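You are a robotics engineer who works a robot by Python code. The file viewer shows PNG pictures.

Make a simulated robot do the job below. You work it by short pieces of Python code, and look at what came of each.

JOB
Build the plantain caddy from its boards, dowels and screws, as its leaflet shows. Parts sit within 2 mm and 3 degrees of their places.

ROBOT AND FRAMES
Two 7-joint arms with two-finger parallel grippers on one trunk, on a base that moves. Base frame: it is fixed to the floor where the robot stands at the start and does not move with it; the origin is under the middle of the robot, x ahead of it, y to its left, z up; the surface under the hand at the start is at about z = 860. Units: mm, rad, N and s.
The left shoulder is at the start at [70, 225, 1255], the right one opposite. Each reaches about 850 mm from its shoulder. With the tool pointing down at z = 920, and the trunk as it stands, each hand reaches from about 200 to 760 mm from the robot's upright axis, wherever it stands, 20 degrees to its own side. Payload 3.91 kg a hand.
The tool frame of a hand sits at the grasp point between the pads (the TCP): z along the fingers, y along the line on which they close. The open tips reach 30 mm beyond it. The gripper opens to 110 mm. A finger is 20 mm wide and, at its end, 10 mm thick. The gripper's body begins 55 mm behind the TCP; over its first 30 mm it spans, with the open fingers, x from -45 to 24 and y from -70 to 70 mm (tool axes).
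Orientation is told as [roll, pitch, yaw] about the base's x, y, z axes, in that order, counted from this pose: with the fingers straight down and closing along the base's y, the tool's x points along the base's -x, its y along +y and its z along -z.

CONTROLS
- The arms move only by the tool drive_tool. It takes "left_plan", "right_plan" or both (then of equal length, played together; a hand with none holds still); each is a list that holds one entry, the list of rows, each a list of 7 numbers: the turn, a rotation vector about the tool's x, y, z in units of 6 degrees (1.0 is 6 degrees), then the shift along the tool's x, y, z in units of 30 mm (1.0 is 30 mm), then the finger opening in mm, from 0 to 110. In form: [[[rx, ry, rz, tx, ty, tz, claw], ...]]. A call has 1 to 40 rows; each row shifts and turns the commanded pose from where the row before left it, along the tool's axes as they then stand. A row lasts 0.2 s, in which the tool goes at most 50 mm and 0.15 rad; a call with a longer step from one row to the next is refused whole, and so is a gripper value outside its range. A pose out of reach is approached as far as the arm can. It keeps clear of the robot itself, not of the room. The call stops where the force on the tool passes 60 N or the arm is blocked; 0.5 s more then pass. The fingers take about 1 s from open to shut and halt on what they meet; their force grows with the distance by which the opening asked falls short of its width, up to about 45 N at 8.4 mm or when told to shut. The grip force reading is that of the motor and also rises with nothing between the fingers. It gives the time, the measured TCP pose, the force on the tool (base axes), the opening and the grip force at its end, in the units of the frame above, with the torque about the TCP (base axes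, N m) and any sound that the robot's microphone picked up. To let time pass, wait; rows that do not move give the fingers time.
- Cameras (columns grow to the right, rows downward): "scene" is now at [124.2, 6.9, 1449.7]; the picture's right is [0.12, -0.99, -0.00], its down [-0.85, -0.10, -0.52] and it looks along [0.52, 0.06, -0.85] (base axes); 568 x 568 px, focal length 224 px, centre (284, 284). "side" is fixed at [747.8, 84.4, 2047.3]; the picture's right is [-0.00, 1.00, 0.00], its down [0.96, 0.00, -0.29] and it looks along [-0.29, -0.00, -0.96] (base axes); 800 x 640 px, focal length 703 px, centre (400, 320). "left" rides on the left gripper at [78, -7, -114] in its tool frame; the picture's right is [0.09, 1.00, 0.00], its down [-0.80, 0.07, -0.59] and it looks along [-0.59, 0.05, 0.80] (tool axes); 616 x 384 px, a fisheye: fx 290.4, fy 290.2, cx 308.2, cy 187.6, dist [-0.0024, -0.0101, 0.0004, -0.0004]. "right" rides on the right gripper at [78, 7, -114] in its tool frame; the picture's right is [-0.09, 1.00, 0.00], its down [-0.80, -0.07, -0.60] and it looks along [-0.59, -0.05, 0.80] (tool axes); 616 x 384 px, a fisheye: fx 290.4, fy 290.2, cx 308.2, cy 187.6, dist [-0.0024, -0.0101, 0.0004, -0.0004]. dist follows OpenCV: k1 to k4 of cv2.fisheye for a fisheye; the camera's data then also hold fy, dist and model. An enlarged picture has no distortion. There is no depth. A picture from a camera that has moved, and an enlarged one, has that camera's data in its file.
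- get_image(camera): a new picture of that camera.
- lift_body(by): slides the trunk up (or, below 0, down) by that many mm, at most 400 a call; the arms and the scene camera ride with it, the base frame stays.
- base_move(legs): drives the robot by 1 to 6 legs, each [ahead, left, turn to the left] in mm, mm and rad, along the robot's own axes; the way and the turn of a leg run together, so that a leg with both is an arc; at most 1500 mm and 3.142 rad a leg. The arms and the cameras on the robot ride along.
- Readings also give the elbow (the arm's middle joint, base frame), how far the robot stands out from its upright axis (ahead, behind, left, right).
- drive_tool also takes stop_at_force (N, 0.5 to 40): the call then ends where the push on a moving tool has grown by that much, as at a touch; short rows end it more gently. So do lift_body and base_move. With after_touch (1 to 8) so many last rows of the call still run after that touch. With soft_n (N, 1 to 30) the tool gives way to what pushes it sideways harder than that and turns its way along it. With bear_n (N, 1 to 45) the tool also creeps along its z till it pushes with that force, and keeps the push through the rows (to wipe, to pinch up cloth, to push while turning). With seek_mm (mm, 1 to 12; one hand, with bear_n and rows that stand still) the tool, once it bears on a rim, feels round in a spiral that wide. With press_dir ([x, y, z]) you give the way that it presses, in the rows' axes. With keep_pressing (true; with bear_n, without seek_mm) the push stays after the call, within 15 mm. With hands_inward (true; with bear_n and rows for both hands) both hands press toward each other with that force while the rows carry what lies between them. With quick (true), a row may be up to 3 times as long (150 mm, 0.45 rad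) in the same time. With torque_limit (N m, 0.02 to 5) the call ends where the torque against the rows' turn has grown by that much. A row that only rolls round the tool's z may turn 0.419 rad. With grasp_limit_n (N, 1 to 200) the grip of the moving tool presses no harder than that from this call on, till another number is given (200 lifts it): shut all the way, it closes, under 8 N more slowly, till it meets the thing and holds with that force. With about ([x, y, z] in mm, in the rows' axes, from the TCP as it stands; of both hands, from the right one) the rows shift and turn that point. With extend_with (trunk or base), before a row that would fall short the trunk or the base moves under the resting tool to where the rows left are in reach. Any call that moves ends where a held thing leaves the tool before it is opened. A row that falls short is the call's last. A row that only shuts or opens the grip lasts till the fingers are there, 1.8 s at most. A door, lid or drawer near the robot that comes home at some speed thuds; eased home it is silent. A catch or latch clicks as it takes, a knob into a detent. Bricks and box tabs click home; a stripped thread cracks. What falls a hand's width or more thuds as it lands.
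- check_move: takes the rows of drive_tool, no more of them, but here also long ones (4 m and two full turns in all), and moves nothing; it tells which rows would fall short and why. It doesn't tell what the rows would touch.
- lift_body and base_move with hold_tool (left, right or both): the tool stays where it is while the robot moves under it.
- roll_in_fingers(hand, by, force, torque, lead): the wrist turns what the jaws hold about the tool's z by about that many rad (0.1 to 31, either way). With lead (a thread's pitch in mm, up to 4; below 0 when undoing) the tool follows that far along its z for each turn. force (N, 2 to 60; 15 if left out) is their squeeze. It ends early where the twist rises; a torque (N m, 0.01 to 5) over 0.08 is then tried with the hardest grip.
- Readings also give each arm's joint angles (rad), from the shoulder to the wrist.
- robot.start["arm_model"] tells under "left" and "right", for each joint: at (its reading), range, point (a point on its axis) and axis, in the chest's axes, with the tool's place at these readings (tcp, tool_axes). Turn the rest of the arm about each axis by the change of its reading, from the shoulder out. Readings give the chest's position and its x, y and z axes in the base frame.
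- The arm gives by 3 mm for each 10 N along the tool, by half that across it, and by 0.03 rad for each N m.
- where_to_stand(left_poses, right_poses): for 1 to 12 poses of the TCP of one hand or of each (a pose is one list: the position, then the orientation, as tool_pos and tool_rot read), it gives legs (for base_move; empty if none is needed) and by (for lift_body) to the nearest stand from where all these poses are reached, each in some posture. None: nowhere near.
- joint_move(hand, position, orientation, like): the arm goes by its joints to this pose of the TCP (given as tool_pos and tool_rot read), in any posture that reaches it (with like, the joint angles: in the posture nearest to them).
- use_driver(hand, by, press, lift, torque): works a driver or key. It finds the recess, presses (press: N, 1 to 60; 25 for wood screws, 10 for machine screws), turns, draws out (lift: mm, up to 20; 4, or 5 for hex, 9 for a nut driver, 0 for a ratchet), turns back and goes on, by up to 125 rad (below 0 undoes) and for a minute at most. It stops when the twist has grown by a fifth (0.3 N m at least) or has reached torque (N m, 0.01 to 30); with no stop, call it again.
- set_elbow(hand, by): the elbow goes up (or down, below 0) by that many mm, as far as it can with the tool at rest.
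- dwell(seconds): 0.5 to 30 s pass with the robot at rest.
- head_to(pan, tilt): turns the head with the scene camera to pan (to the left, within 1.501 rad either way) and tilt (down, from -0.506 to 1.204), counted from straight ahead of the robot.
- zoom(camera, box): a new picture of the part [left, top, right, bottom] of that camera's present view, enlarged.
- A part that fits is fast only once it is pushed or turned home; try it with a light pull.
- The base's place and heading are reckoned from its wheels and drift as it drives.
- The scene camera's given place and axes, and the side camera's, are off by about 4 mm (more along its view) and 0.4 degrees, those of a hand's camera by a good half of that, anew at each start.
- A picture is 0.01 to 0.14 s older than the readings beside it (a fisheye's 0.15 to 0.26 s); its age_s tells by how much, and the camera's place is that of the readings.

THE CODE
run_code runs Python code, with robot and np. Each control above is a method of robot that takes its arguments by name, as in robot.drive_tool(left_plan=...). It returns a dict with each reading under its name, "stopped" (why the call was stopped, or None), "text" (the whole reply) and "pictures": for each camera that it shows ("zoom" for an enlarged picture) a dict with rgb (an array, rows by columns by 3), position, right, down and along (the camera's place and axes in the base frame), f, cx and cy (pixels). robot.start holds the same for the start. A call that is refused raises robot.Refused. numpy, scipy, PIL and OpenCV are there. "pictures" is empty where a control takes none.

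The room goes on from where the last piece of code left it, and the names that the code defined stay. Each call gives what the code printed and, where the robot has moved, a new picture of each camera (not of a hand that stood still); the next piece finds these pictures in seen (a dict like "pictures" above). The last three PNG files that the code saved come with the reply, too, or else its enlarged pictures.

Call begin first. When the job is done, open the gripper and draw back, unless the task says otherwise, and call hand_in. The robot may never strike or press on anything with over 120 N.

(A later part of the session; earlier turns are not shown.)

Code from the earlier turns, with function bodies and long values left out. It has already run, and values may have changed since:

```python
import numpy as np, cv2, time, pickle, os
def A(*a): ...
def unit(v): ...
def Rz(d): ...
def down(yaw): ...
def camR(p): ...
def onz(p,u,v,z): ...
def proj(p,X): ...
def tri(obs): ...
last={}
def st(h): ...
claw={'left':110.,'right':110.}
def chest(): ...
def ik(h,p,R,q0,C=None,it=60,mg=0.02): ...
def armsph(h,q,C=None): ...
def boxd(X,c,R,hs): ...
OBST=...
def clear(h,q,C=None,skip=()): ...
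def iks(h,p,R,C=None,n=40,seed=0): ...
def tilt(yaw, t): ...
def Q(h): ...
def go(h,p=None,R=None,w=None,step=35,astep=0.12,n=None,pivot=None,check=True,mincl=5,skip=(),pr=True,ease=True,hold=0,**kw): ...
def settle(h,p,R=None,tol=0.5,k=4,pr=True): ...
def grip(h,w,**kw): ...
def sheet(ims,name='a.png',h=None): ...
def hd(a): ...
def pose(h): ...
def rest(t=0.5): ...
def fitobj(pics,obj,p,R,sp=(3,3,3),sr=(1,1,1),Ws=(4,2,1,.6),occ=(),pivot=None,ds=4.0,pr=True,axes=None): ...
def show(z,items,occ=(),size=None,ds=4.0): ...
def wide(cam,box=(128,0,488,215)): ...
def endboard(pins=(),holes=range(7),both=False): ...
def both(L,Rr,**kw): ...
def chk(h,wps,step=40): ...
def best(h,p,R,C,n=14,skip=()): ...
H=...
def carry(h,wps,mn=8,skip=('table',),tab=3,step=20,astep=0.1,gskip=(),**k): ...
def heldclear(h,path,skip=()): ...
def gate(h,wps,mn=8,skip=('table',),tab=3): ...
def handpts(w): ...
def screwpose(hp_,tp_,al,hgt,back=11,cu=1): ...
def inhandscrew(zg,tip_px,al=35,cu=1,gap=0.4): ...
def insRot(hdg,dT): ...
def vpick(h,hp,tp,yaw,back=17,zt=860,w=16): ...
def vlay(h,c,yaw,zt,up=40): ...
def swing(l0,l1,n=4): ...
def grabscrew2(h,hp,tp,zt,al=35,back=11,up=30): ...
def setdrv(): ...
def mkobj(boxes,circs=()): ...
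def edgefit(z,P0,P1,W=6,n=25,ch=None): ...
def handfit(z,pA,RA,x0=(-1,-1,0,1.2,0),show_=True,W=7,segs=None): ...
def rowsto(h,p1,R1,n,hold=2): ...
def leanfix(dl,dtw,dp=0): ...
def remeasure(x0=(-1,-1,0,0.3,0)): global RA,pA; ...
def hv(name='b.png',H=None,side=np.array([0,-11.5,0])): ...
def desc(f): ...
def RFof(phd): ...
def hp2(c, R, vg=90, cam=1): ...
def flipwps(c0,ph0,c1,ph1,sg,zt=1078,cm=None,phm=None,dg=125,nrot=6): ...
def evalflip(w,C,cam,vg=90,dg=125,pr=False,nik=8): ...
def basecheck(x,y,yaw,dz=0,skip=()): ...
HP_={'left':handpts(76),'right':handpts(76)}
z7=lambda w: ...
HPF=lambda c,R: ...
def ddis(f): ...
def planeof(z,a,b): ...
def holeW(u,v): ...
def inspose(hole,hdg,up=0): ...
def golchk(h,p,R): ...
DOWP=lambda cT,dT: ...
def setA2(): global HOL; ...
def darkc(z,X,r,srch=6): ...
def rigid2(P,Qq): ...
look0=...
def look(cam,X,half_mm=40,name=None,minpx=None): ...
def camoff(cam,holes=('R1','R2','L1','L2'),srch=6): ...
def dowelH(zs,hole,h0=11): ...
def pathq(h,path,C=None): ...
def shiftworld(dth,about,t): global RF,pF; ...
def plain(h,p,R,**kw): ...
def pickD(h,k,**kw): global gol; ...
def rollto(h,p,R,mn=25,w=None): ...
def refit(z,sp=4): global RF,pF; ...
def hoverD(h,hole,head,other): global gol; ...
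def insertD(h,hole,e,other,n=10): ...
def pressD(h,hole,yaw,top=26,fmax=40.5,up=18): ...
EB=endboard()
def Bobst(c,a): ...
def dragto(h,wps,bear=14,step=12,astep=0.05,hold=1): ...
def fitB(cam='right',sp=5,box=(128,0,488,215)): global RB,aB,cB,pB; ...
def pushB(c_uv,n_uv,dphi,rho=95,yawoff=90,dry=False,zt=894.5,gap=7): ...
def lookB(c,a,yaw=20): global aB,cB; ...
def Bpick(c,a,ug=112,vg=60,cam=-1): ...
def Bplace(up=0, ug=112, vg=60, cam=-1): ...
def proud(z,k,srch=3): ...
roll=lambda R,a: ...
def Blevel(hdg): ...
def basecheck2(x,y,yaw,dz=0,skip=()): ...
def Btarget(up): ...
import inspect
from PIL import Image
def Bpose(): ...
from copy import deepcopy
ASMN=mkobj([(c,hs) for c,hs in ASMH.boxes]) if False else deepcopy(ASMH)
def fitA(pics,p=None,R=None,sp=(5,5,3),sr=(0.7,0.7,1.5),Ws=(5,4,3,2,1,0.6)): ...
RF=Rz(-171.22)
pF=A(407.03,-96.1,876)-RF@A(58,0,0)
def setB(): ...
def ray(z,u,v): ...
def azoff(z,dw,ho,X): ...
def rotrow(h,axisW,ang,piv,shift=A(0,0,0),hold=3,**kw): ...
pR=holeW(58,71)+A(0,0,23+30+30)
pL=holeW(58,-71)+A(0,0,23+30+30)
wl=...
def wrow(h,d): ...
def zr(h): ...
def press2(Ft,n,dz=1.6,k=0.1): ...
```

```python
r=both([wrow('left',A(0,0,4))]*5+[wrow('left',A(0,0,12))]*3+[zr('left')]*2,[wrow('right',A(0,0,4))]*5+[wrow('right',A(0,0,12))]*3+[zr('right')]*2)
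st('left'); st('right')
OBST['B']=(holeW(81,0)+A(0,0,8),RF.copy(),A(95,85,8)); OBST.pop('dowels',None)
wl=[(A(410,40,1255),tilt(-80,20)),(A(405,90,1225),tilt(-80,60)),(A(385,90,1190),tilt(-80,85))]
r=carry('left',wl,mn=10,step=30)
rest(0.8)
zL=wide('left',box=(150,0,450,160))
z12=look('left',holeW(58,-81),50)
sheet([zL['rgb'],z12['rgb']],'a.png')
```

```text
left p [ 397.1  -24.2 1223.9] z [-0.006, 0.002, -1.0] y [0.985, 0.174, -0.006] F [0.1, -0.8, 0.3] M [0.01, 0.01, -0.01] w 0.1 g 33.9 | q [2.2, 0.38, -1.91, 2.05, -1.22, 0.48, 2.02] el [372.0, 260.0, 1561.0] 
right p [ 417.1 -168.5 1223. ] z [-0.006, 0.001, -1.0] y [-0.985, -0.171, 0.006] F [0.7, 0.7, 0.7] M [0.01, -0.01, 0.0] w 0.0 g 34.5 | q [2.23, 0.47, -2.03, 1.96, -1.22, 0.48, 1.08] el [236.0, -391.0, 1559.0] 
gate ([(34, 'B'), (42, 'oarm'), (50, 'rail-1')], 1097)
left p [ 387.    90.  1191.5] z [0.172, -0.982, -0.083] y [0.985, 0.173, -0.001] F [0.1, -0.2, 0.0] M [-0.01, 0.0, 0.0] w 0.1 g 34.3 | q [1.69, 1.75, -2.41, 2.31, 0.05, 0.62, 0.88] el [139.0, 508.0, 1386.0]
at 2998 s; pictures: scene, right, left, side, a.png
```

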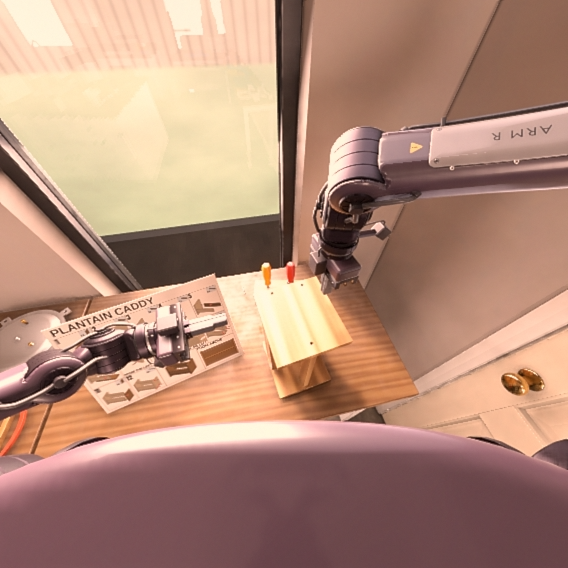

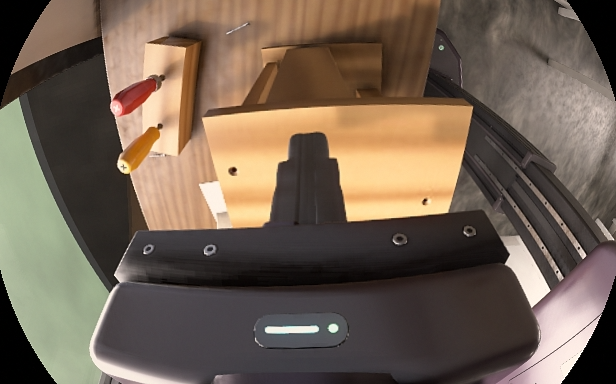

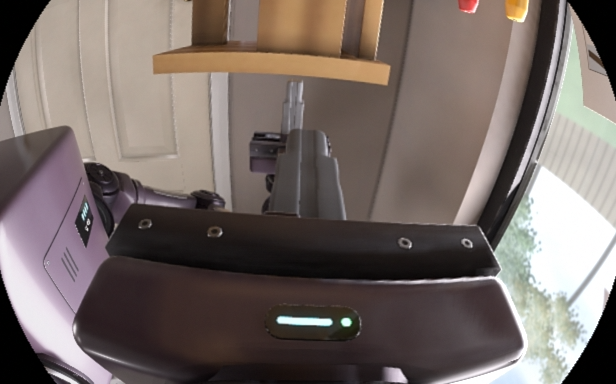

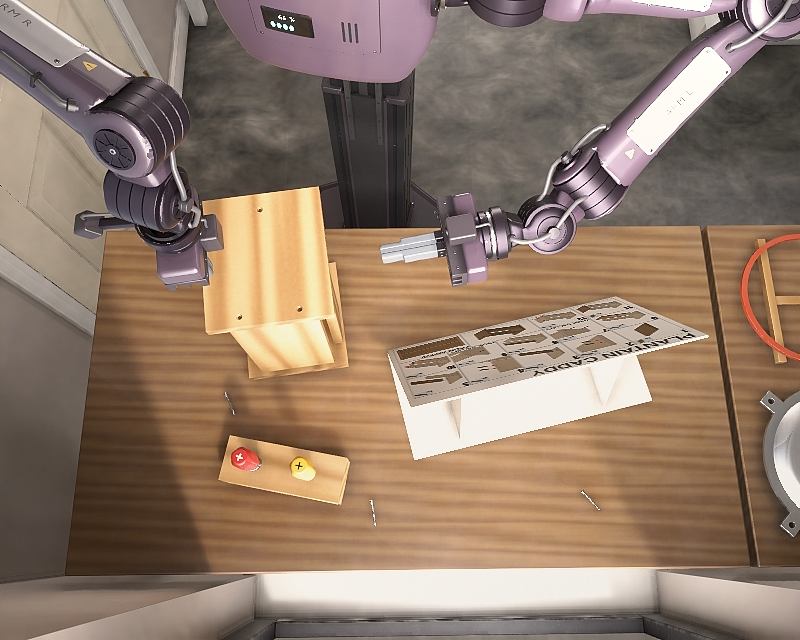

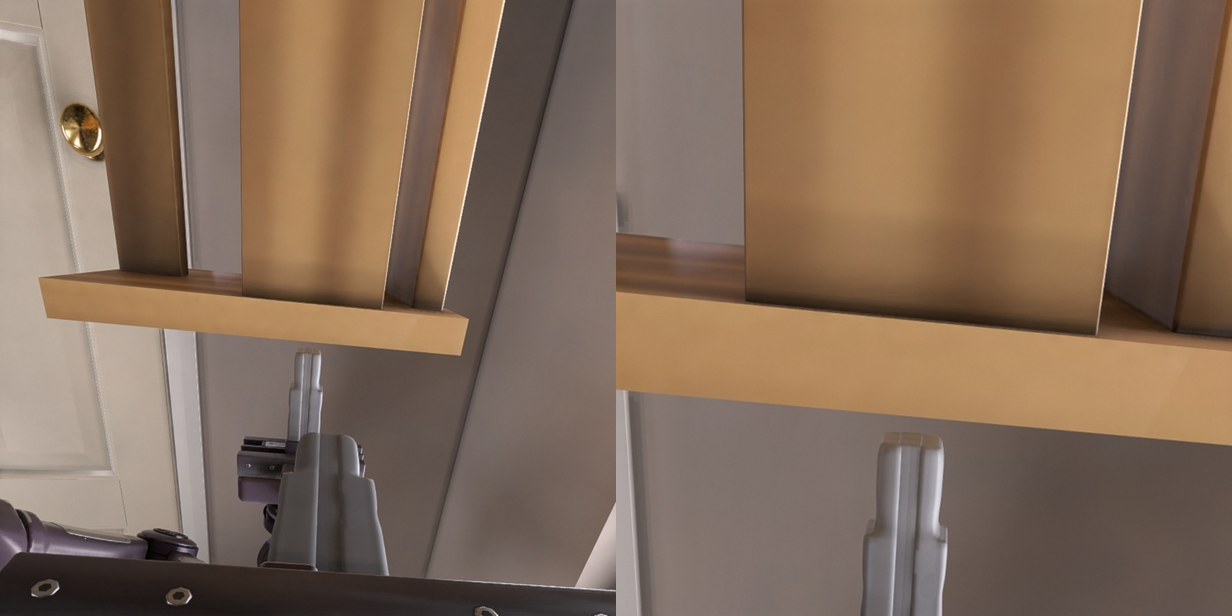

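```python
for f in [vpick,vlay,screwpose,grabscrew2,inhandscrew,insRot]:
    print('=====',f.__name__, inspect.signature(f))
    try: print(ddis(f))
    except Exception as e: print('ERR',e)
```

```text
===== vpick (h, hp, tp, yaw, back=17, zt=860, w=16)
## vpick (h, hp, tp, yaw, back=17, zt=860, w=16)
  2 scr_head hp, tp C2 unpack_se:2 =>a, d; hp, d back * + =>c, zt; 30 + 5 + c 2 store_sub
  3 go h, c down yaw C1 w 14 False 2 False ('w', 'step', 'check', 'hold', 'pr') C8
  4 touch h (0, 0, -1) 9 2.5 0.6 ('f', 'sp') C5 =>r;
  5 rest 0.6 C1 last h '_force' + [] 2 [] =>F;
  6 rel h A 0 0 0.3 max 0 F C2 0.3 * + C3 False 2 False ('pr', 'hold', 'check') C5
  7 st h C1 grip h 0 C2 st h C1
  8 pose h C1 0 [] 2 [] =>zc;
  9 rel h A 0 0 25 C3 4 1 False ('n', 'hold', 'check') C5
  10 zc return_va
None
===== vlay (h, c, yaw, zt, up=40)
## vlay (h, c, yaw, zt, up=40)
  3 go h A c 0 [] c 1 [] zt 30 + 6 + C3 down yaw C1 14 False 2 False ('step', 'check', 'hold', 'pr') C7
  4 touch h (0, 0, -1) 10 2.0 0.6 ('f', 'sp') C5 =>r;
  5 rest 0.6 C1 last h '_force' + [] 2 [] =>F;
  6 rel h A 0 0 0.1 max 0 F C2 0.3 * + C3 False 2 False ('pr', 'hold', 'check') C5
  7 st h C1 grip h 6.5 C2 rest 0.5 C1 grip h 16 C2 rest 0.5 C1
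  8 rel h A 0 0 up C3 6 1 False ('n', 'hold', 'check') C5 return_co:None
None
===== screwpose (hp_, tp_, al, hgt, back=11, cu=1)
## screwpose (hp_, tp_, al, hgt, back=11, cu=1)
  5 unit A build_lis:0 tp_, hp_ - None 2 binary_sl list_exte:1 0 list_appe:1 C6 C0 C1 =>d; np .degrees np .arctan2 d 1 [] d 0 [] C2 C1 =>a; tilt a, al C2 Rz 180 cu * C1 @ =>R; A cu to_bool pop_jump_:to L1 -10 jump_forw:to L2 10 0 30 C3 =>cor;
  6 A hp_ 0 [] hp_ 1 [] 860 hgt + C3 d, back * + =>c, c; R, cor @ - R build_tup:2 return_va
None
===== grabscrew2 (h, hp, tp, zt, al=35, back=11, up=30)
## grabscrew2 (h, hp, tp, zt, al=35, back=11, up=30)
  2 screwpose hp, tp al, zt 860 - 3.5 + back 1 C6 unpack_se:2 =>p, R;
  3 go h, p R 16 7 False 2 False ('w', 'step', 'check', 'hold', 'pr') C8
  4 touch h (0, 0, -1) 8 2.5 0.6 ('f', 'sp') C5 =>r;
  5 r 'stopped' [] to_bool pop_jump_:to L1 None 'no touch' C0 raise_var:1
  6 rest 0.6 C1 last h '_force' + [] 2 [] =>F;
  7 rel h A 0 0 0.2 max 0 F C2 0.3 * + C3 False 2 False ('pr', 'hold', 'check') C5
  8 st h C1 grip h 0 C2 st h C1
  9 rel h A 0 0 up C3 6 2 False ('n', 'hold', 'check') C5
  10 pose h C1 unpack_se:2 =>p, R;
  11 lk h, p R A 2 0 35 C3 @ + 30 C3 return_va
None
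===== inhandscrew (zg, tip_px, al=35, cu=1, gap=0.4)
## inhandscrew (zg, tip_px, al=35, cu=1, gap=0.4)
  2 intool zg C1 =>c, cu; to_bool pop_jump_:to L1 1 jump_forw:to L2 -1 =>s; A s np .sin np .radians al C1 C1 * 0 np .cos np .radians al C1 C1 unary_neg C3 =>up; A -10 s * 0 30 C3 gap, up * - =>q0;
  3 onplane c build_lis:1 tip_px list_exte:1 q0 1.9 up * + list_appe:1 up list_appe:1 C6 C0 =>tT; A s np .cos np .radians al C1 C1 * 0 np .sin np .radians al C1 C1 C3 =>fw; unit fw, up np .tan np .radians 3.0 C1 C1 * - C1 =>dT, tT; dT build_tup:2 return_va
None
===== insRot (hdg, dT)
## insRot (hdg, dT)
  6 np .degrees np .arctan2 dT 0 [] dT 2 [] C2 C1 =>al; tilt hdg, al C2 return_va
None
at 2998 s; pictures: none, as the robot has not moved
```

```python
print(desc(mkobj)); print(EB.circs[:2]); print(endboard(both=True).circs[-3:])
FULL=deepcopy(ASMN); FULL.boxes=list(ASMN.boxes)+[(A(81,0,278),A(95,85,8))]
zR=wide('right',box=(180,0,500,230))
rr=fitobj([zR,zL],FULL,pF,RF,sp=(4,4,1),sr=(0.3,0.3,1),Ws=(4,3,2,1,0.6),ds=3.0,pivot=A(58,0,270))
print(rr[0],np.degrees(np.arctan2(rr[1][1,0],rr[1][0,0])),pF)
zs=look('right',A(536,-188,862),45)
zsd=look0('side',A(536,-188,862),45)
sheet([show(zR,[(FULL,rr[0],rr[1])]),zs['rgb'],zsd['rgb']],'a.png')
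```

```text
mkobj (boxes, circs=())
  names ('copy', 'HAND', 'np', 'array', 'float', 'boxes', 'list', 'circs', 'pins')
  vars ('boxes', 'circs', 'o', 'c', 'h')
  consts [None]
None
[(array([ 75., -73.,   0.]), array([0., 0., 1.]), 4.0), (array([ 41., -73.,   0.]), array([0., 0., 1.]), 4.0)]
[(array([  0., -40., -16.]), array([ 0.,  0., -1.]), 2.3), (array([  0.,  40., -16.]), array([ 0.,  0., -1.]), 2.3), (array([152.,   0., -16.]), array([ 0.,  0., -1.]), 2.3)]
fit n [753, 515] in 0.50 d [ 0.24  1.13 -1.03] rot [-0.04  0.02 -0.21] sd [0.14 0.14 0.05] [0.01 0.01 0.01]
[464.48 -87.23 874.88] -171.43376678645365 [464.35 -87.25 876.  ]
at 2998 s; pictures: none, as the robot has not moved
```

View /tmp/a.png

```text
The path /tmp/a.png does not exist. Please provide a valid path.
```

```python
import os; print(os.getcwd())
sheet([show(zR,[(FULL,rr[0],rr[1])]),zs['rgb'],zsd['rgb']],'b.png')
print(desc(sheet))
```

```text
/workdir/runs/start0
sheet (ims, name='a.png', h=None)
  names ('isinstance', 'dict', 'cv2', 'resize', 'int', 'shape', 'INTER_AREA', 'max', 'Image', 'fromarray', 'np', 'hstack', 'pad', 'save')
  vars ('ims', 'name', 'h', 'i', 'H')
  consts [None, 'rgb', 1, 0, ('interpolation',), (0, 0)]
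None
at 2998 s; pictures: none, as the robot has not moved
```

```python
print([(f,os.path.getsize(f)) for f in os.listdir('.') if f.endswith('.png')][-10:])
print(zs['rgb'].shape,zsd['rgb'].shape,zR['rgb'].shape)
Image.fromarray(show(zR,[(FULL,rr[0],rr[1])])).save('c.png')
Image.fromarray(zs['rgb']).save('d.png')
Image.fromarray(zsd['rgb']).save('e.png')
```

```text
[('r.png', 165837), ('leaf.png', 432678), ('a.png', 1290395), ('h1.png', 34501), ('c.png', 476583), ('s.png', 542925), ('h.png', 33679), ('h2.png', 34493), ('q.png', 69), ('b.png', 1290395)]
(616, 616, 3) (640, 800, 3) (616, 616, 3)
at 2998 s; pictures: c.png, d.png, e.png
```

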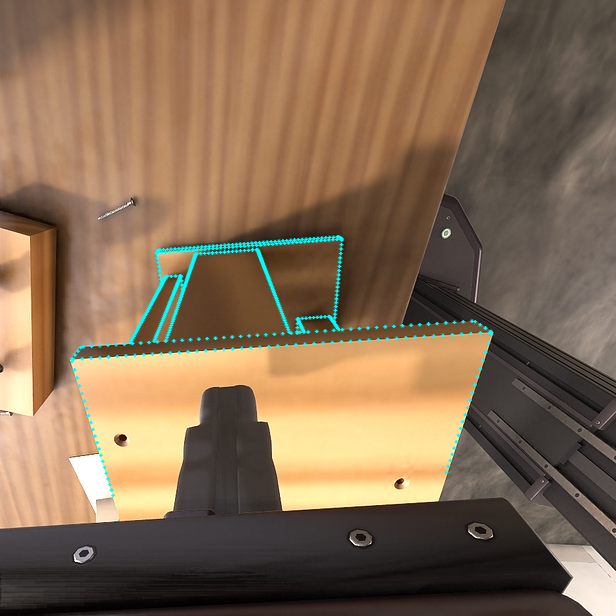

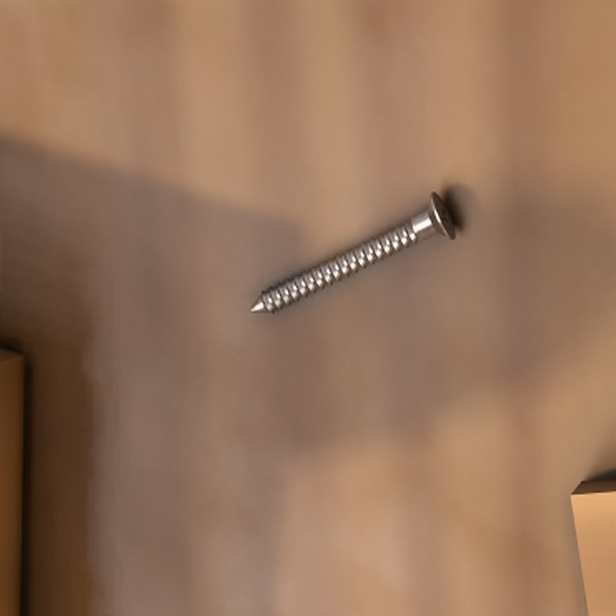

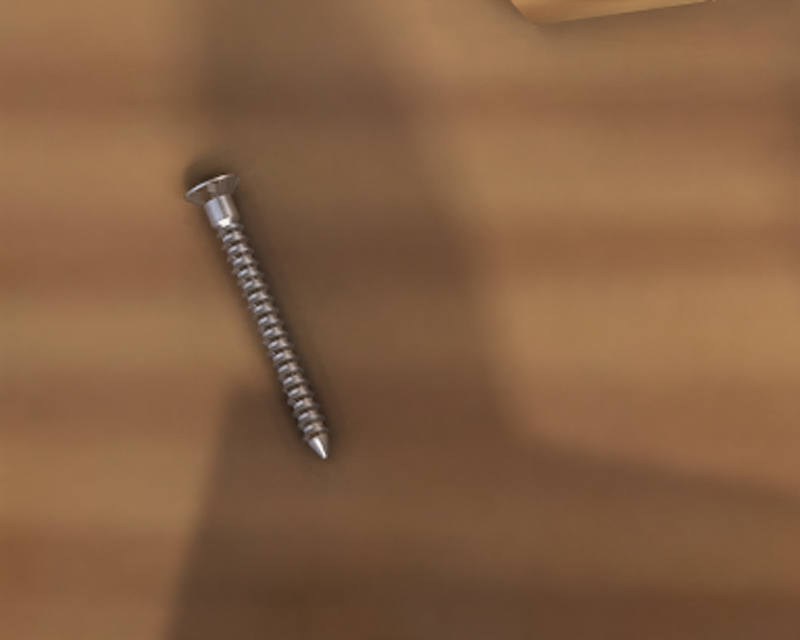

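```python
pF=A(464.45,-87.24,876); RF=Rz(-171.4); setA2(); OBST.pop('dowels',None); OBST['B']=(holeW(81,0)+A(0,0,8),RF.copy(),A(95,85,8))
hp4=onz(zs,444,216,864); tp4=onz(zs,250,311,861.9); print(hp4,tp4,np.linalg.norm(tp4-hp4))
a4=np.degrees(np.arctan2(*(tp4-hp4)[1::-1])); print(a4)
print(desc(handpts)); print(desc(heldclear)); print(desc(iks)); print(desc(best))
H=handpts(16); print(H.shape,H.min(0),H.max(0))
def hclear(p,R,w=16,skip=('table',)):
    P=p+handpts(w)@R.T
    out=[]
    for k,(c,Rb,hs) in OBST.items():
        if k in skip: continue
        out.append((round(float(boxd(P,c,Rb,hs).min())),k))
    return sorted(out)[:3]
d4=unit(tp4-hp4); c4=hp4+d4*17; c4[2]=892
for yaw in (a4,a4+180): print(yaw,hclear(c4,down(yaw)))
for al in (35,25,20):
    p,R=screwpose(hp4,tp4,al,1); print(al,p,hclear(p,R))
```

```text
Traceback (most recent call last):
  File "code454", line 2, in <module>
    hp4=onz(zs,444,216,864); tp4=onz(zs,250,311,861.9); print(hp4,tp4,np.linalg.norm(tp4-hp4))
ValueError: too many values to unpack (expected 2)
at 2998 s; pictures: none, as the robot has not moved
```

```python
print(ddis(onz)); print(ddis(ray)); print(ddis(proj)); print(ddis(tri)); 
import types
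users=[n for n,f in list(globals().items()) if isinstance(f,types.FunctionType) and 'ray' in f.__code__.co_names]
print(users)
for n in users:
    if n not in ('onz','tri','azoff'): print(ddis(globals()[n]))
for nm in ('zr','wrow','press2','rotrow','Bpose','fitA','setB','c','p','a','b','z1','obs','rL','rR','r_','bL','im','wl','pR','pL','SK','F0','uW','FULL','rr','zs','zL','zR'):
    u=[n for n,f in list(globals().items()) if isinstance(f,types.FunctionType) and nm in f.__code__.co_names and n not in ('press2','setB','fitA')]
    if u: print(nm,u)
```

```text
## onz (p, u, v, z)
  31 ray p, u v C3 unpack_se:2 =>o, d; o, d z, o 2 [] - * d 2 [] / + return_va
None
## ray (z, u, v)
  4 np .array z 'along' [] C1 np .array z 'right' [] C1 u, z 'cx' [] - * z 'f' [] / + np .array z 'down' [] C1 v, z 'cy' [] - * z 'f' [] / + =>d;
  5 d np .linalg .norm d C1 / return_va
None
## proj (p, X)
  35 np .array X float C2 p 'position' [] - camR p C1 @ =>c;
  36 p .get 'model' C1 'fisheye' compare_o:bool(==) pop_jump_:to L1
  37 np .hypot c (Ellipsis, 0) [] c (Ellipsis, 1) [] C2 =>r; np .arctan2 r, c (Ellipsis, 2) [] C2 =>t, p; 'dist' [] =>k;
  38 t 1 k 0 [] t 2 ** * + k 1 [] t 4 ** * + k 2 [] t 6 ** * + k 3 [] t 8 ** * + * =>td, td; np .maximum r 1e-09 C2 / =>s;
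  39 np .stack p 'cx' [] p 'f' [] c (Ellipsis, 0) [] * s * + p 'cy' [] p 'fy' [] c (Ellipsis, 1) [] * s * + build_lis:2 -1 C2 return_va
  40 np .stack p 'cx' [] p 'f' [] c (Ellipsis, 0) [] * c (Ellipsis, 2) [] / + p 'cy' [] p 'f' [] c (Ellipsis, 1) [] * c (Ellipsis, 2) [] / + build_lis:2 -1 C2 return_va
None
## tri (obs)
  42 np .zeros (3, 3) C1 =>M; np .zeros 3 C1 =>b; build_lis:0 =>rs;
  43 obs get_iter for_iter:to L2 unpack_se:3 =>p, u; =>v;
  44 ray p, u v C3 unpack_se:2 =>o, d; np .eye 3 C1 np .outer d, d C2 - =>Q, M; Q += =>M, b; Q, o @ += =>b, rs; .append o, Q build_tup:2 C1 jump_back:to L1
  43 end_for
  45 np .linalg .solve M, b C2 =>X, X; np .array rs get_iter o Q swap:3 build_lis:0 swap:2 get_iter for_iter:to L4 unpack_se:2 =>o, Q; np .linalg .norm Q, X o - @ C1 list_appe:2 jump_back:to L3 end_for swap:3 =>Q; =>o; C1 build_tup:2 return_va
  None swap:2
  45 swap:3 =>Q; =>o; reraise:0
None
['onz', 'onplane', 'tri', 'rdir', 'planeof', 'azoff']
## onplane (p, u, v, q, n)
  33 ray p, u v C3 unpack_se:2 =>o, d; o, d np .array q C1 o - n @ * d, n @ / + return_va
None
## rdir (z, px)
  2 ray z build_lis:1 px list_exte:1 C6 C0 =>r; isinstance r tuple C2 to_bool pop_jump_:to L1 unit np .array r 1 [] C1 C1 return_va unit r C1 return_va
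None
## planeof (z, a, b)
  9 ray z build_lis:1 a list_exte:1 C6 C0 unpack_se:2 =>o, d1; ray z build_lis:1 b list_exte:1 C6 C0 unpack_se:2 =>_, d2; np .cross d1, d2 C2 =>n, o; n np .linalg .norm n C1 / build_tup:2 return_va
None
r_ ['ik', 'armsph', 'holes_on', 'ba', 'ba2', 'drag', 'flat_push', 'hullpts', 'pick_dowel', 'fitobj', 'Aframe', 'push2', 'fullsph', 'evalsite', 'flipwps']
at 2998 s; pictures: none, as the robot has not moved
```

```python
def ray(p,u,v):
    if p.get('model')=='fisheye':
        x=(u-p['cx'])/p['f']; y=(v-p['cy'])/p['fy']; td=np.hypot(x,y); k=p['dist']; t=td
        for _ in range(20): t=td/(1+k[0]*t**2+k[1]*t**4+k[2]*t**6+k[3]*t**8)
        s=np.sin(t)/max(td,1e-9); c=np.array([x*s,y*s,np.cos(t)])
    else:
        c=np.array([(u-p['cx'])/p['f'],(v-p['cy'])/p['f'],1.0])
    d=camR(p)@c
    return np.array(p['position'],float), d/np.linalg.norm(d)
g=robot.get_image(camera='right')['pictures']['right']
print(proj(g,onz(g,100,50,860)), proj(zs,onz(zs,100,50,860)))
hp4=onz(zs,444,216,864); tp4=onz(zs,250,311,861.9); print(hp4,tp4,np.linalg.norm(tp4-hp4))
a4=np.degrees(np.arctan2(*(tp4-hp4)[1::-1])); print(a4)
H=handpts(16); print(H.shape,H.min(0),H.max(0))
def hclear(p,R,w=16,skip=('table',)):
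    P=p+handpts(w)@R.T
    out=[]
    for k,(c,Rb,hs) in OBST.items():
        if k in skip: continue
        out.append((round(float(boxd(P,c,Rb,hs).min())),k))
    return sorted(out)[:3]
d4=unit(tp4-hp4); c4=hp4+d4*17; c4[2]=892
for yaw in (a4,a4+180): print(yaw,hclear(c4,down(yaw)))
for al in (35,25,20):
    p,R=screwpose(hp4,tp4,al,1); print(al,p,hclear(p,R))
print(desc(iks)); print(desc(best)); print(ddis(handpts))
```

```text
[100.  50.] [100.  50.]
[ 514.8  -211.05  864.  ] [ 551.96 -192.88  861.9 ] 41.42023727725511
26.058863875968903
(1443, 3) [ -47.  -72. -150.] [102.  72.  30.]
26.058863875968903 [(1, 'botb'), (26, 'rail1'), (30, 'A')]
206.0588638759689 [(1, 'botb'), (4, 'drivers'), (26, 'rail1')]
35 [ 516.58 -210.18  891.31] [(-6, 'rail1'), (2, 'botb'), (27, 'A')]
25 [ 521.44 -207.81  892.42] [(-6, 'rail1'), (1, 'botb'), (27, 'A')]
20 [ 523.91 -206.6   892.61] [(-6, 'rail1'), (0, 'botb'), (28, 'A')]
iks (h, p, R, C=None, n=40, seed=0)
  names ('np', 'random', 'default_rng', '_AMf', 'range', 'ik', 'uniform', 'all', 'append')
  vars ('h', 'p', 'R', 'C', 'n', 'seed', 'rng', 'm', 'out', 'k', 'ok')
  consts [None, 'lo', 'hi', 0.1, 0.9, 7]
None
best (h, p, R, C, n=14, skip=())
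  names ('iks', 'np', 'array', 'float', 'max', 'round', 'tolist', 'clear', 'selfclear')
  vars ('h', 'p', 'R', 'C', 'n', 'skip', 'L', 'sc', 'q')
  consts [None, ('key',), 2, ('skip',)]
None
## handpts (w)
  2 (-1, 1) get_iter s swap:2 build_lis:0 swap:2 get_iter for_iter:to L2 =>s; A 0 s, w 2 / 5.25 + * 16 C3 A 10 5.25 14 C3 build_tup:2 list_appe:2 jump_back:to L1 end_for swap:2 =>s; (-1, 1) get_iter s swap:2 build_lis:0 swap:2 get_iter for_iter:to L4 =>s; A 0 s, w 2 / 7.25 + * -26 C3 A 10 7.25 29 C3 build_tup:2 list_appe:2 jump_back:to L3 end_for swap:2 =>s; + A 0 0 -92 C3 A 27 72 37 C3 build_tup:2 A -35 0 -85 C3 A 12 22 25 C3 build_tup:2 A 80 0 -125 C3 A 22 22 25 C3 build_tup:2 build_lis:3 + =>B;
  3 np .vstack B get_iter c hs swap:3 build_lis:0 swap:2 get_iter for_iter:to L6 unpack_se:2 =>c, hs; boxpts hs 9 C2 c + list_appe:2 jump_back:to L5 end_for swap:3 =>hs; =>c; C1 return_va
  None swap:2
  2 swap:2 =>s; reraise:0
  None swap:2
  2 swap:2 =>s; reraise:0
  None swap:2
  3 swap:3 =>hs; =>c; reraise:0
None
at 2998 s; pictures: none, as the robot has not moved
```

```python
def leanpose(hp,tp,al,back,zt=860,hgt=0.3):
    d=unit(np.r_[(tp-hp)[:2],0]); a=np.degrees(np.arctan2(d[1],d[0]))
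    R=tilt(a,al)
    cor=A(10 if al>0 else -10,0,30)
    c=A(hp[0],hp[1],zt+hgt)+d*back
    return c-R@cor,R
C=chest() if callable(chest) else chest
for al in (-10,-15,-20):
    for back in (22,26):
        p,R=leanpose(hp4,tp4,al,back)
        print(al,back,p,hclear(p,R), best('right',p,R,C))
print(ddis(armsph))
```

```text
-10 22 [ 530.4  -203.43  891.58] [(2, 'botb'), (24, 'rack'), (30, 'A')] (-0.38, [1.15, -0.21, -2.17, 0.2, -1.22, 0.36, 1.49], (-30, 'B9'), 71)
-10 26 [ 533.99 -201.67  891.58] [(6, 'botb'), (22, 'rack'), (31, 'A')] (-0.42, [1.22, -0.17, -2.37, 0.38, -1.1, 0.51, 1.7], (-34, 'B9'), 81)
-15 22 [ 532.86 -202.22  891.87] [(10, 'botb'), (16, 'rack'), (29, 'drivers')] (-0.6, [0.98, -0.33, 0.08, 0.06, 0.95, -1.14, -1.23], (-48, 'B9'), 58)
-15 26 [ 536.46 -200.46  891.87] [(13, 'botb'), (14, 'rack'), (25, 'drivers')] (-0.6, [0.98, -0.33, 0.04, 0.05, 0.88, -1.18, -1.17], (-48, 'B9'), 58)
-20 22 [ 535.34 -201.01  891.91] [(8, 'rack'), (17, 'botb'), (18, 'drivers')] (-0.69, [0.95, -0.3, -0.19, 0.09, 0.58, -1.38, -0.84], (-55, 'B8'), 55)
-20 26 [ 538.94 -199.25  891.91] [(7, 'rack'), (14, 'drivers'), (21, 'botb')] (-0.69, [0.81, -0.22, -0.32, 0.37, 0.28, -1.53, -0.56], (-55, 'rail18'), 35)
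## armsph (h, q, C=None)
  39 armpts h, q C C3 unpack_se:3 =>pts, P; =>R; build_lis:0 =>S;
  40 ((1, 3, 65, 62, 5), (3, 4, 65, 50, 6), (4, 5, 52, 50, 2), (5, 6, 50, 45, 2)) get_iter for_iter:to L4 unpack_se:5 =>a, b; =>r0, r1; =>n;
  41 np .linspace 0 1 n C3 get_iter for_iter:to L3 =>t, S; .append np .r_ pts, a [] 1 t - * pts, b [] t * + r0 1 t - * r1, t * + build_tup:2 [] C1 jump_back:to L2 end_for jump_back:to L1
  40 end_for
  42 ((0, 45, -85, 32), (0, -45, -85, 32), (0, 0, -90, 35), (75, 0, -115, 28), (-42, 0, -85, 20)) get_iter for_iter:to L6 unpack_se:4 =>x, y; =>z; =>r;
  43 S .append np .r_ P, R A x, y z C3 @ + r build_tup:2 [] C1 jump_back:to L5
  42 end_for
  44 np .array S C1 return_va
None
at 2998 s; pictures: none, as the robot has not moved
```

```python
def skewpose(hp,tp,hdg,al=35,back=11,hgt=0.3,zt=860):
    d=unit(np.r_[(tp-hp)[:2],0]); c=A(hp[0],hp[1],zt)+d*back
    h2=c-hd(hdg)*back; t2=h2+hd(hdg)*41
    return h2,t2
for hdg in (36,40,44,48):
    h2,t2=skewpose(hp4,tp4,hdg)
    p,R=screwpose(h2,t2,35,0.5)
    print(hdg,p,hclear(p,R), best('right',p,R,C))
st('right'); print(chest())
print(ddis(rollto))
```

```text
36 [ 517.39 -211.52  890.81] [(0, 'rail1'), (10, 'botb'), (30, 'A')] (0.0, [0.11, -0.04, 0.12, 1.33, -0.74, -0.91, 2.92], (0, 'rail116'), 71)
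40 [ 517.78 -212.02  890.81] [(2, 'rail1'), (14, 'botb'), (31, 'A')] (0.06, [0.15, -0.04, 0.15, 1.29, -0.81, -0.92, 2.88], (5, 'rail116'), 69)
44 [ 518.2  -212.48  890.81] [(4, 'rail1'), (19, 'botb'), (31, 'A')] (0.12, [0.18, -0.02, 0.16, 1.24, -0.89, -0.92, 2.88], (10, 'rail116'), 70)
48 [ 518.65 -212.92  890.81] [(6, 'rail1'), (24, 'botb'), (31, 'A')] (0.2, [0.39, 0.45, -0.57, 1.21, -0.89, -0.4, -2.79], (16, 'rail116'), 142)
right p [ 418.21 -167.31 1224.24] z [-0.004, 0.0, -1.0] y [-0.985, -0.172, 0.004] F [0.3, 0.1, -0.4] M [0.01, 0.01, 0.02] w 0.0 g 34.6 | q [2.21, 0.47, -2.04, 1.96, -1.21, 0.47, 1.08] el [238.0, -388.0, 1563.0] 
(array([  16.4,    4.4, 1404.4]), array([[ 0.98,  0.19,  0.  ],
       [-0.19,  0.98,  0.  ],
       [-0.  , -0.  ,  1.  ]]))
## rollto (h, p, R, mn=25, w=None)
  None make_cell:h
  2 pose h C1 unpack_se:2 =>p0, Ra; build_lis:0 =>c;
  3 (4, -4) get_iter for_iter:to L3 =>tw;
  4 swingtwist p0, Ra np .array p float C2 R, tw 20 0.12 C7 unpack_se:2 =>path, t;
  5 pathq h path C2 =>o; all <code object <genexpr> at 0x7f518e6a4c30, file "code382", line 5> make_func o get_iter C0 C1 =>ok; min h build_tup:1 <code object <genexpr> at 0x7f518d59a340, file "code382", line 5> make_func set_funct:closure o 1 None binary_sl get_iter C0 C1 =>m7;
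  6 heldclear h path C2 0 [] =>hc; track h path C2 =>tr;
  7 c .append ok copy:1 to_bool pop_jump_:to L2 hc 0 [] mn compare_o:>= copy:1 to_bool pop_jump_:to L2 tr 'cl' [] 0 [] mn compare_o:>= min m7 0.15 C2 abs t C1 unary_neg tw, hc tr, path build_tup:7 C1 jump_back:to L1
  3 end_for
  8 c .sort <code object <lambda> at 0x7f518d5df590, file "code382", line 8> make_func True ('key', 'reverse') C2 print c get_iter x swap:2 build_lis:0 swap:2 get_iter for_iter:to L5 =>x; x None 6 binary_sl list_appe:2 jump_back:to L4 end_for swap:2 =>x; C1
  9 c 0 [] 0 [] to_bool pop_jump_:to L6 None raise_var:1
  10 runpath h c 0 [] 6 [] w ('w',) C3 return_va
  None swap:2
  8 swap:2 =>x; reraise:0
None
at 2998 s; pictures: none, as the robot has not moved
```

```python
HP_['right']=handpts(44)
for hdg in (70,75,80):
    h2,t2=skewpose(hp4,tp4,hdg,back=17)
    p,R=screwpose(h2,t2,35,0.5,17)
    print(hdg,p,hclear(p,R,44), best('right',p,R,chest()))
h2,t2=skewpose(hp4,tp4,75,back=17)
pG,RG=screwpose(h2,t2,35,0.5,17)
p,R=pose('right')
r=carry('right',[(p+A(0,0,20),R),(A(470,-300,1230),down(75)),(A(490,-290,1130),tilt(75,20))],mn=12,step=30)
```

```text
70 [ 526.99 -212.06  890.81] [(16, 'A'), (26, 'rail1'), (39, 'botb')] (0.29, [0.89, 0.53, -1.35, 0.97, -0.85, 0.18, -2.72], (41, 'rail116'), 160)
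75 [ 527.74 -212.29  890.81] [(16, 'A'), (32, 'rail1'), (39, 'botb')] (0.23, [0.95, 0.49, -1.43, 0.9, -0.87, 0.26, -2.77], (47, 'rail116'), 156)
80 [ 528.51 -212.46  890.81] [(16, 'A'), (38, 'rail1'), (40, 'botb')] (0.24, [1.31, 0.4, -2.32, 0.99, -0.2, 0.61, -2.16], (53, 'rail116'), 164)
gate ([(37, 'B'), (53, 'rail1'), (56, 'botb')], 1098)
right p [ 492.2 -291.2 1129.7] z [0.091, 0.322, -0.942] y [-0.966, 0.258, -0.006] F [-0.2, 0.7, 0.6] M [0.0, 0.02, 0.01] w 0.0 g 34.7 | q [1.96, 0.83, -2.18, 1.68, -0.94, 0.43, 0.98] el [200.0, -474.0, 1467.0]
at 3003 s; pictures: scene, right, side
```

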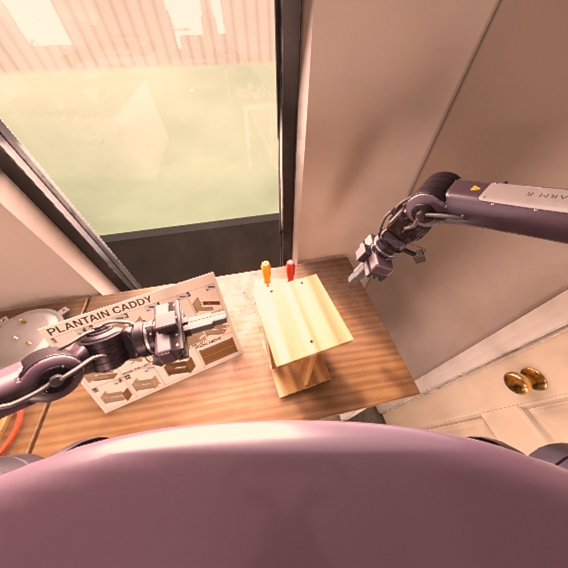

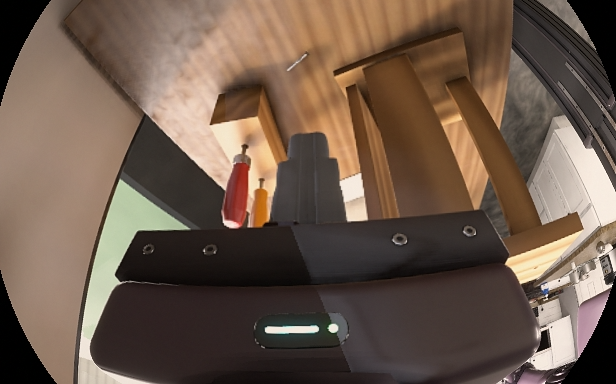

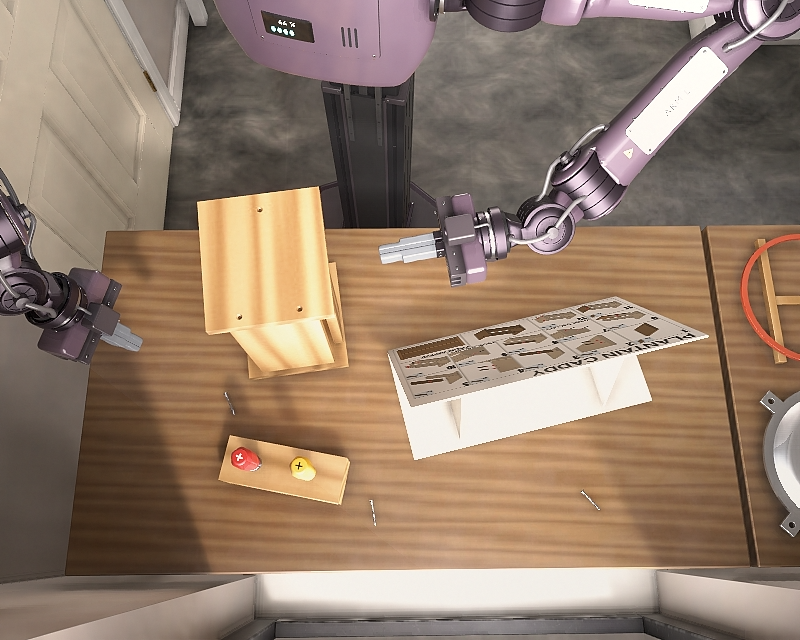

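```python
HP_['right']=handpts(44)
rollto('right',A(500,-290,1080),RG,w=44)
st('right')
r=carry('right',[(pG+A(0,-15,60),RG),(pG+A(0,0,35),RG)],mn=12,step=25)
rest(0.8)
zs=look('right',(hp4+tp4)/2,40)
Image.fromarray(zs['rgb']).save('a.png')
```

```text
[(True, 0.15, np.float64(-3.138084311013959), -4, (78, 'B'), {'ok': True, 'cl': (91, 'B16'), 'sc': 215, 'mg': 0.02}), (False, np.float64(0.020000000000000018), np.float64(-3.145100996165627), 4, (76, 'B'), {'ok': False, 'cl': (88, 'B15'), 'sc': 177, 'mg': 0.02})]
right p [ 498.7 -289.4 1081.4] z [0.152, 0.554, -0.819] y [0.965, -0.264, 0.0] F [1.0, 0.0, -0.5] M [0.04, 0.01, 0.04] w 44.0 g 0.0 | q [1.8, 0.91, -2.22, 1.6, -0.62, 0.55, -2.22] el [189.0, -488.0, 1428.0] 
right p [ 498.7 -289.4 1081.4] z [0.152, 0.554, -0.819] y [0.965, -0.264, 0.0] F [1.0, 0.0, -0.5] M [0.04, 0.01, 0.04] w 44.0 g 0.0 | q [1.8, 0.91, -2.22, 1.6, -0.62, 0.55, -2.22] el [189.0, -488.0, 1428.0] 
gate ([(32, 'rail1'), (33, 'A'), (39, 'botb')], 896)
right p [ 527.4 -212.9  924.8] z [0.145, 0.555, -0.819] y [0.967, -0.257, -0.002] F [-0.2, 0.1, -0.4] M [0.0, 0.02, 0.02] w 44.0 g 0.0 | q [1.38, 0.56, -2.16, 1.23, -0.38, 0.46, -2.2] el [264.0, -422.0, 1333.0]
at 3013 s; pictures: scene, right, side, a.png
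```

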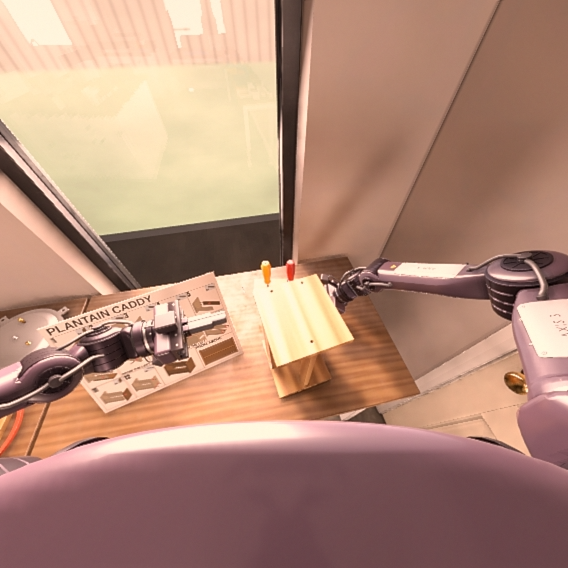

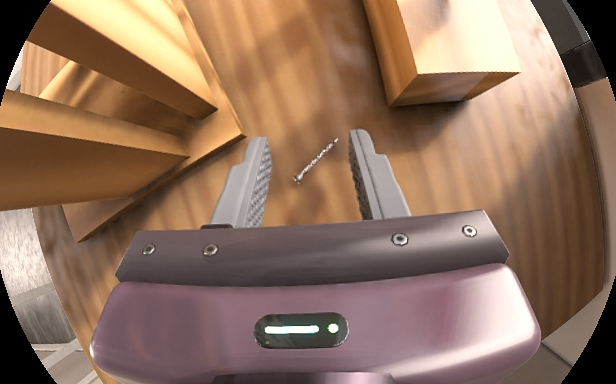

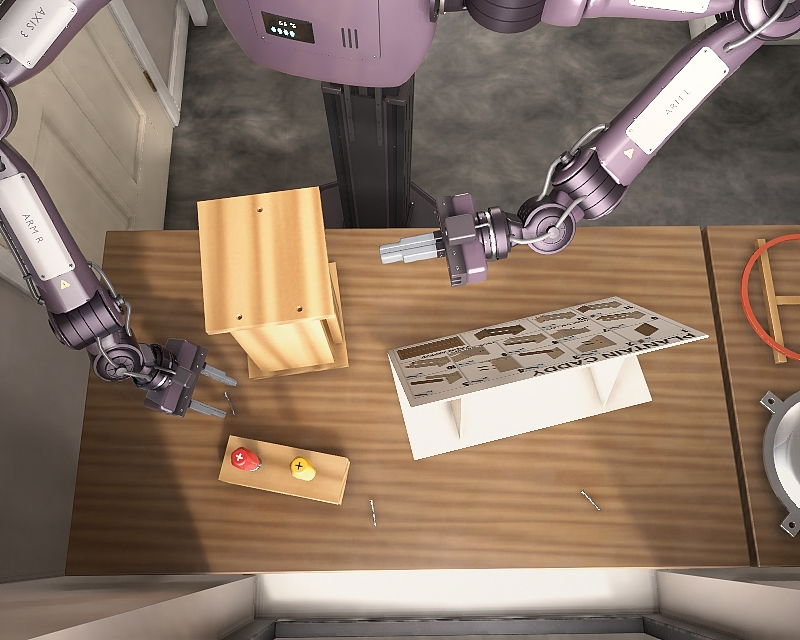

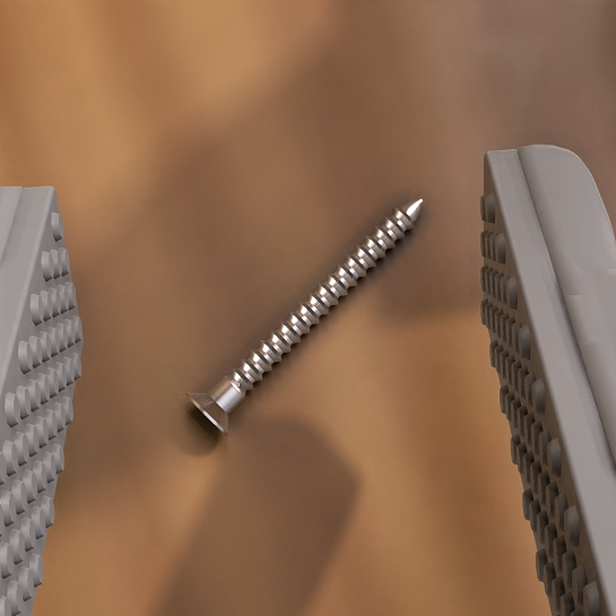

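```python
hp4=onz(zs,206,414,864); tp4=onz(zs,424,199,861.9); print(hp4,tp4,np.linalg.norm(tp4-hp4))
a4=np.degrees(np.arctan2(*(tp4-hp4)[1::-1])); print(a4)
pF0=pF.copy(); RF0=RF.copy()
def setA3():
    setA2(); OBST.pop('dowels',None); OBST['B']=(holeW(81,0)+A(0,0,8),RF.copy(),A(95,85,8))
cen=pF0+RF0@A(81,0,0)
C=chest()
for sh,dy in (((-20,35),0),((-30,40),0),((-10,35),12),((-20,30),15),((0,45),10),((-20,45),0)):
    RF=Rz(dy)@RF0; pF=cen+A(sh[0],sh[1],0)-RF@A(81,0,0); setA3()
    for sk in (0,8):
        h2,t2=skewpose(hp4,tp4,a4+sk); p,R=screwpose(h2,t2,35,0.5)
        q,ok=ik('right',p,R,Q('right'))[:2]
        print(sh,dy,sk,hclear(p,R),ok,np.round(q,2),clear('right',q))
    P=np.array([holeW(u,v)*A(1,1,0)+A(0,0,870) for u in (-14,176) for v in (-85,85)])
    print('  leaf',[round(float(boxd(P,*OBST[k]).min())) for k in ('leaf','leafb')],P[:,:2].round().tolist())
pF,RF=pF0.copy(),RF0.copy(); setA3()
```

```text
[ 514.77 -209.91  864.  ] [ 551.87 -192.12  861.9 ] 41.19211414964244
25.622194117474134
(-20, 35) 0 0 [(31, 'rail1'), (39, 'botb'), (52, 'A')] True [ 1.12  0.68 -1.94  1.47 -0.24 -0.3  -1.63] (26, 'rail116')
(-20, 35) 0 8 [(37, 'rail1'), (44, 'botb'), (59, 'A')] True [ 1.15  0.68 -1.97  1.44 -0.25 -0.18 -1.73] (35, 'rail116')
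  leaf [31, 59] [[446.0, 34.0], [471.0, -134.0], [258.0, 5.0], [283.0, -163.0]]
(-30, 40) 0 0 [(40, 'rail1'), (48, 'botb'), (56, 'A')] True [ 1.12  0.68 -1.94  1.47 -0.24 -0.3  -1.63] (35, 'rail116')
(-30, 40) 0 8 [(47, 'rail1'), (52, 'botb'), (63, 'rack')] True [ 1.15  0.68 -1.97  1.44 -0.25 -0.18 -1.73] (43, 'rail116')
  leaf [25, 59] [[436.0, 39.0], [461.0, -129.0], [248.0, 10.0], [273.0, -158.0]]
(-10, 35) 12 0 [(34, 'rail1'), (53, 'botb'), (56, 'A')] True [ 1.12  0.68 -1.94  1.47 -0.24 -0.3  -1.63] (32, 'rail116')
(-10, 35) 12 8 [(38, 'rail1'), (59, 'botb'), (62, 'A')] True [ 1.15  0.68 -1.97  1.44 -0.25 -0.18 -1.73] (41, 'rail116')
  leaf [15, 53] [[433.0, 49.0], [493.0, -110.0], [256.0, -18.0], [315.0, -177.0]]
(-20, 30) 15 0 [(37, 'rail1'), (56, 'A'), (56, 'botb')] True [ 1.12  0.68 -1.94  1.47 -0.24 -0.3  -1.63] (33, 'rail116')
(-20, 30) 15 8 [(41, 'rail1'), (60, 'botb'), (62, 'A')] True [ 1.15  0.68 -1.97  1.44 -0.25 -0.18 -1.73] (41, 'rail116')
  leaf [25, 67] [[417.0, 47.0], [485.0, -109.0], [243.0, -29.0], [311.0, -185.0]]
(0, 45) 10 0 [(38, 'rail1'), (59, 'A'), (59, 'botb')] True [ 1.12  0.68 -1.94  1.47 -0.24 -0.3  -1.63] (37, 'rail116')
(0, 45) 10 8 [(42, 'rail1'), (63, 'rack'), (66, 'A')] True [ 1.15  0.68 -1.97  1.44 -0.25 -0.18 -1.73] (46, 'rail116')
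  leaf [9, 38] [[447.0, 57.0], [502.0, -105.0], [267.0, -4.0], [321.0, -165.0]]
(-20, 45) 0 0 [(40, 'rail1'), (49, 'botb'), (58, 'A')] True [ 1.12  0.68 -1.94  1.47 -0.24 -0.3  -1.63] (35, 'rail116')
(-20, 45) 0 8 [(46, 'rail1'), (54, 'botb'), (63, 'rack')] True [ 1.15  0.68 -1.97  1.44 -0.25 -0.18 -1.73] (44, 'rail116')
  leaf [21, 50] [[446.0, 44.0], [471.0, -124.0], [258.0, 15.0], [283.0, -153.0]]
at 3013 s; pictures: none, as the robot has not moved
```

```python
hdgA=np.degrees(np.arctan2(-RF[1,1],-RF[0,1])); print(hdgA)
Rr=tilt(hdgA,72)@Rz(180)
def railpt(s,v,z): 
    X=pF+RF@A(58,s*v,0); X[2]=z; return X
tip=railpt(1,69,965)
pr_=tip-Rr[:,2]*30
HP_['right']=handpts(84)
print(pr_,hclear(pr_,Rr,84),hclear(pr_-Rr[:,2]*50,Rr,84))
p,R=pose('right')
wps=[(p+A(-10,-60,50),R),(pr_-hd(hdgA)*70+A(0,0,10),Rr),(pr_-hd(hdgA)*25,Rr)]
chk('right',wps); print(gate('right',wps))
```

```text
98.60000000000001
[ 421.69 -192.35  974.27] [(4, 'botb'), (10, 'rail1'), (62, 'hand')] [(34, 'rail1'), (52, 'botb'), (101, 'A')]
10 every row is in reach {'ok': True, 'cl': (75, 'B18'), 'sc': 203, 'mg': 0.36}
([(14, 'rail1'), (29, 'botb'), (32, 'A')], 898)
at 3013 s; pictures: scene, side
```

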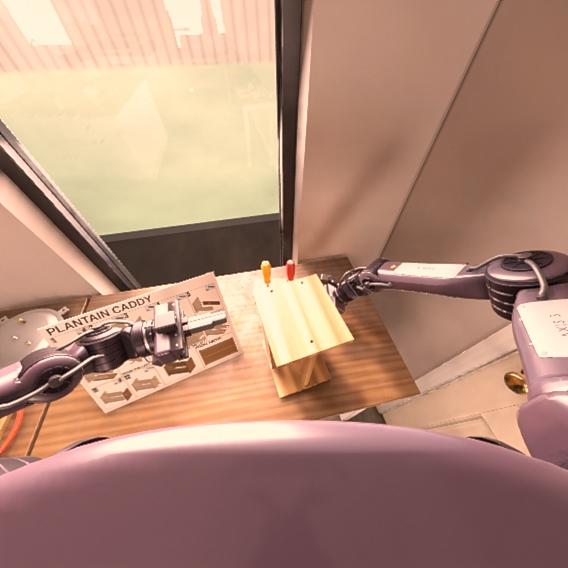

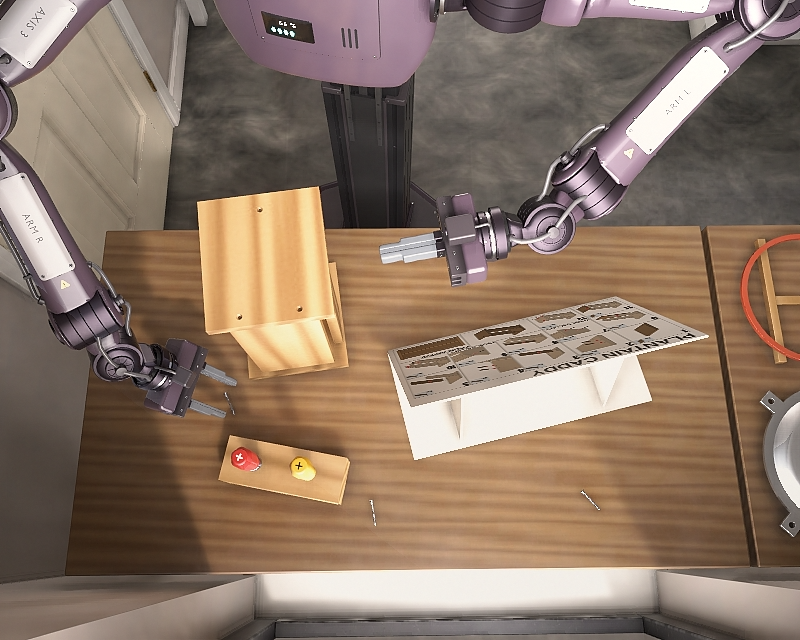

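```python
go('right',*wps[0]); grip('right',78); HP_['right']=handpts(78)
r=carry('right',wps[1:],mn=10,step=20)
settle('right',*wps[-1])
rest(0.7)
zR=wide('right',box=(150,0,470,230))
rr=fitobj([zR],FULL,pF,RF,sp=(3,3,0.5),sr=(0.2,0.2,0.7),Ws=(3,2,1,0.6),ds=3.0,pivot=A(58,73,90))
print(rr[0]+rr[1]@A(58,73,90), pF+RF@A(58,73,90))
Image.fromarray(show(zR,[(FULL,rr[0],rr[1])])).save('a.png')
```

```text
right p [ 517.7 -272.   975.8] z [0.146, 0.551, -0.822] y [0.966, -0.257, -0.001] F [-0.2, 0.0, 0.6] M [0.01, 0.03, -0.04] w 44.0 g 0.0 | q [1.52, 0.72, -2.2, 1.35, -0.45, 0.52, -2.25] el [233.0, -457.0, 1374.0] 
gate ([(12, 'rail1'), (29, 'botb'), (80, 'A')], 946)
right p [ 426.3 -216.9  976. ] z [-0.144, 0.94, -0.31] y [0.989, 0.149, -0.008] F [-0.3, 0.5, -0.7] M [-0.02, -0.04, 0.04] w 77.6 g 0.0 | q [1.22, 0.72, -2.12, 1.19, -0.16, 1.21, -2.51] el [220.0, -456.0, 1305.0] 
right p [ 426.  -216.4  973.9] z [-0.142, 0.941, -0.308] y [0.988, 0.152, 0.009] F [-0.4, 0.3, -0.8] M [0.0, 0.02, 0.02] w 77.6 g 0.0 | q [1.22, 0.72, -2.12, 1.18, -0.15, 1.22, -2.52] el [221.0, -456.0, 1302.0] 
fit n [425] in 0.62 d [-2.56  1.59  1.08] rot [0.03 0.11 0.03] sd [0.29 0.7  0.15] [0.05 0.02 0.03]
[ 417.31 -166.74  966.25] [ 418.02 -168.09  966.  ]
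at 3022 s; pictures: scene, right, side, a.png
```

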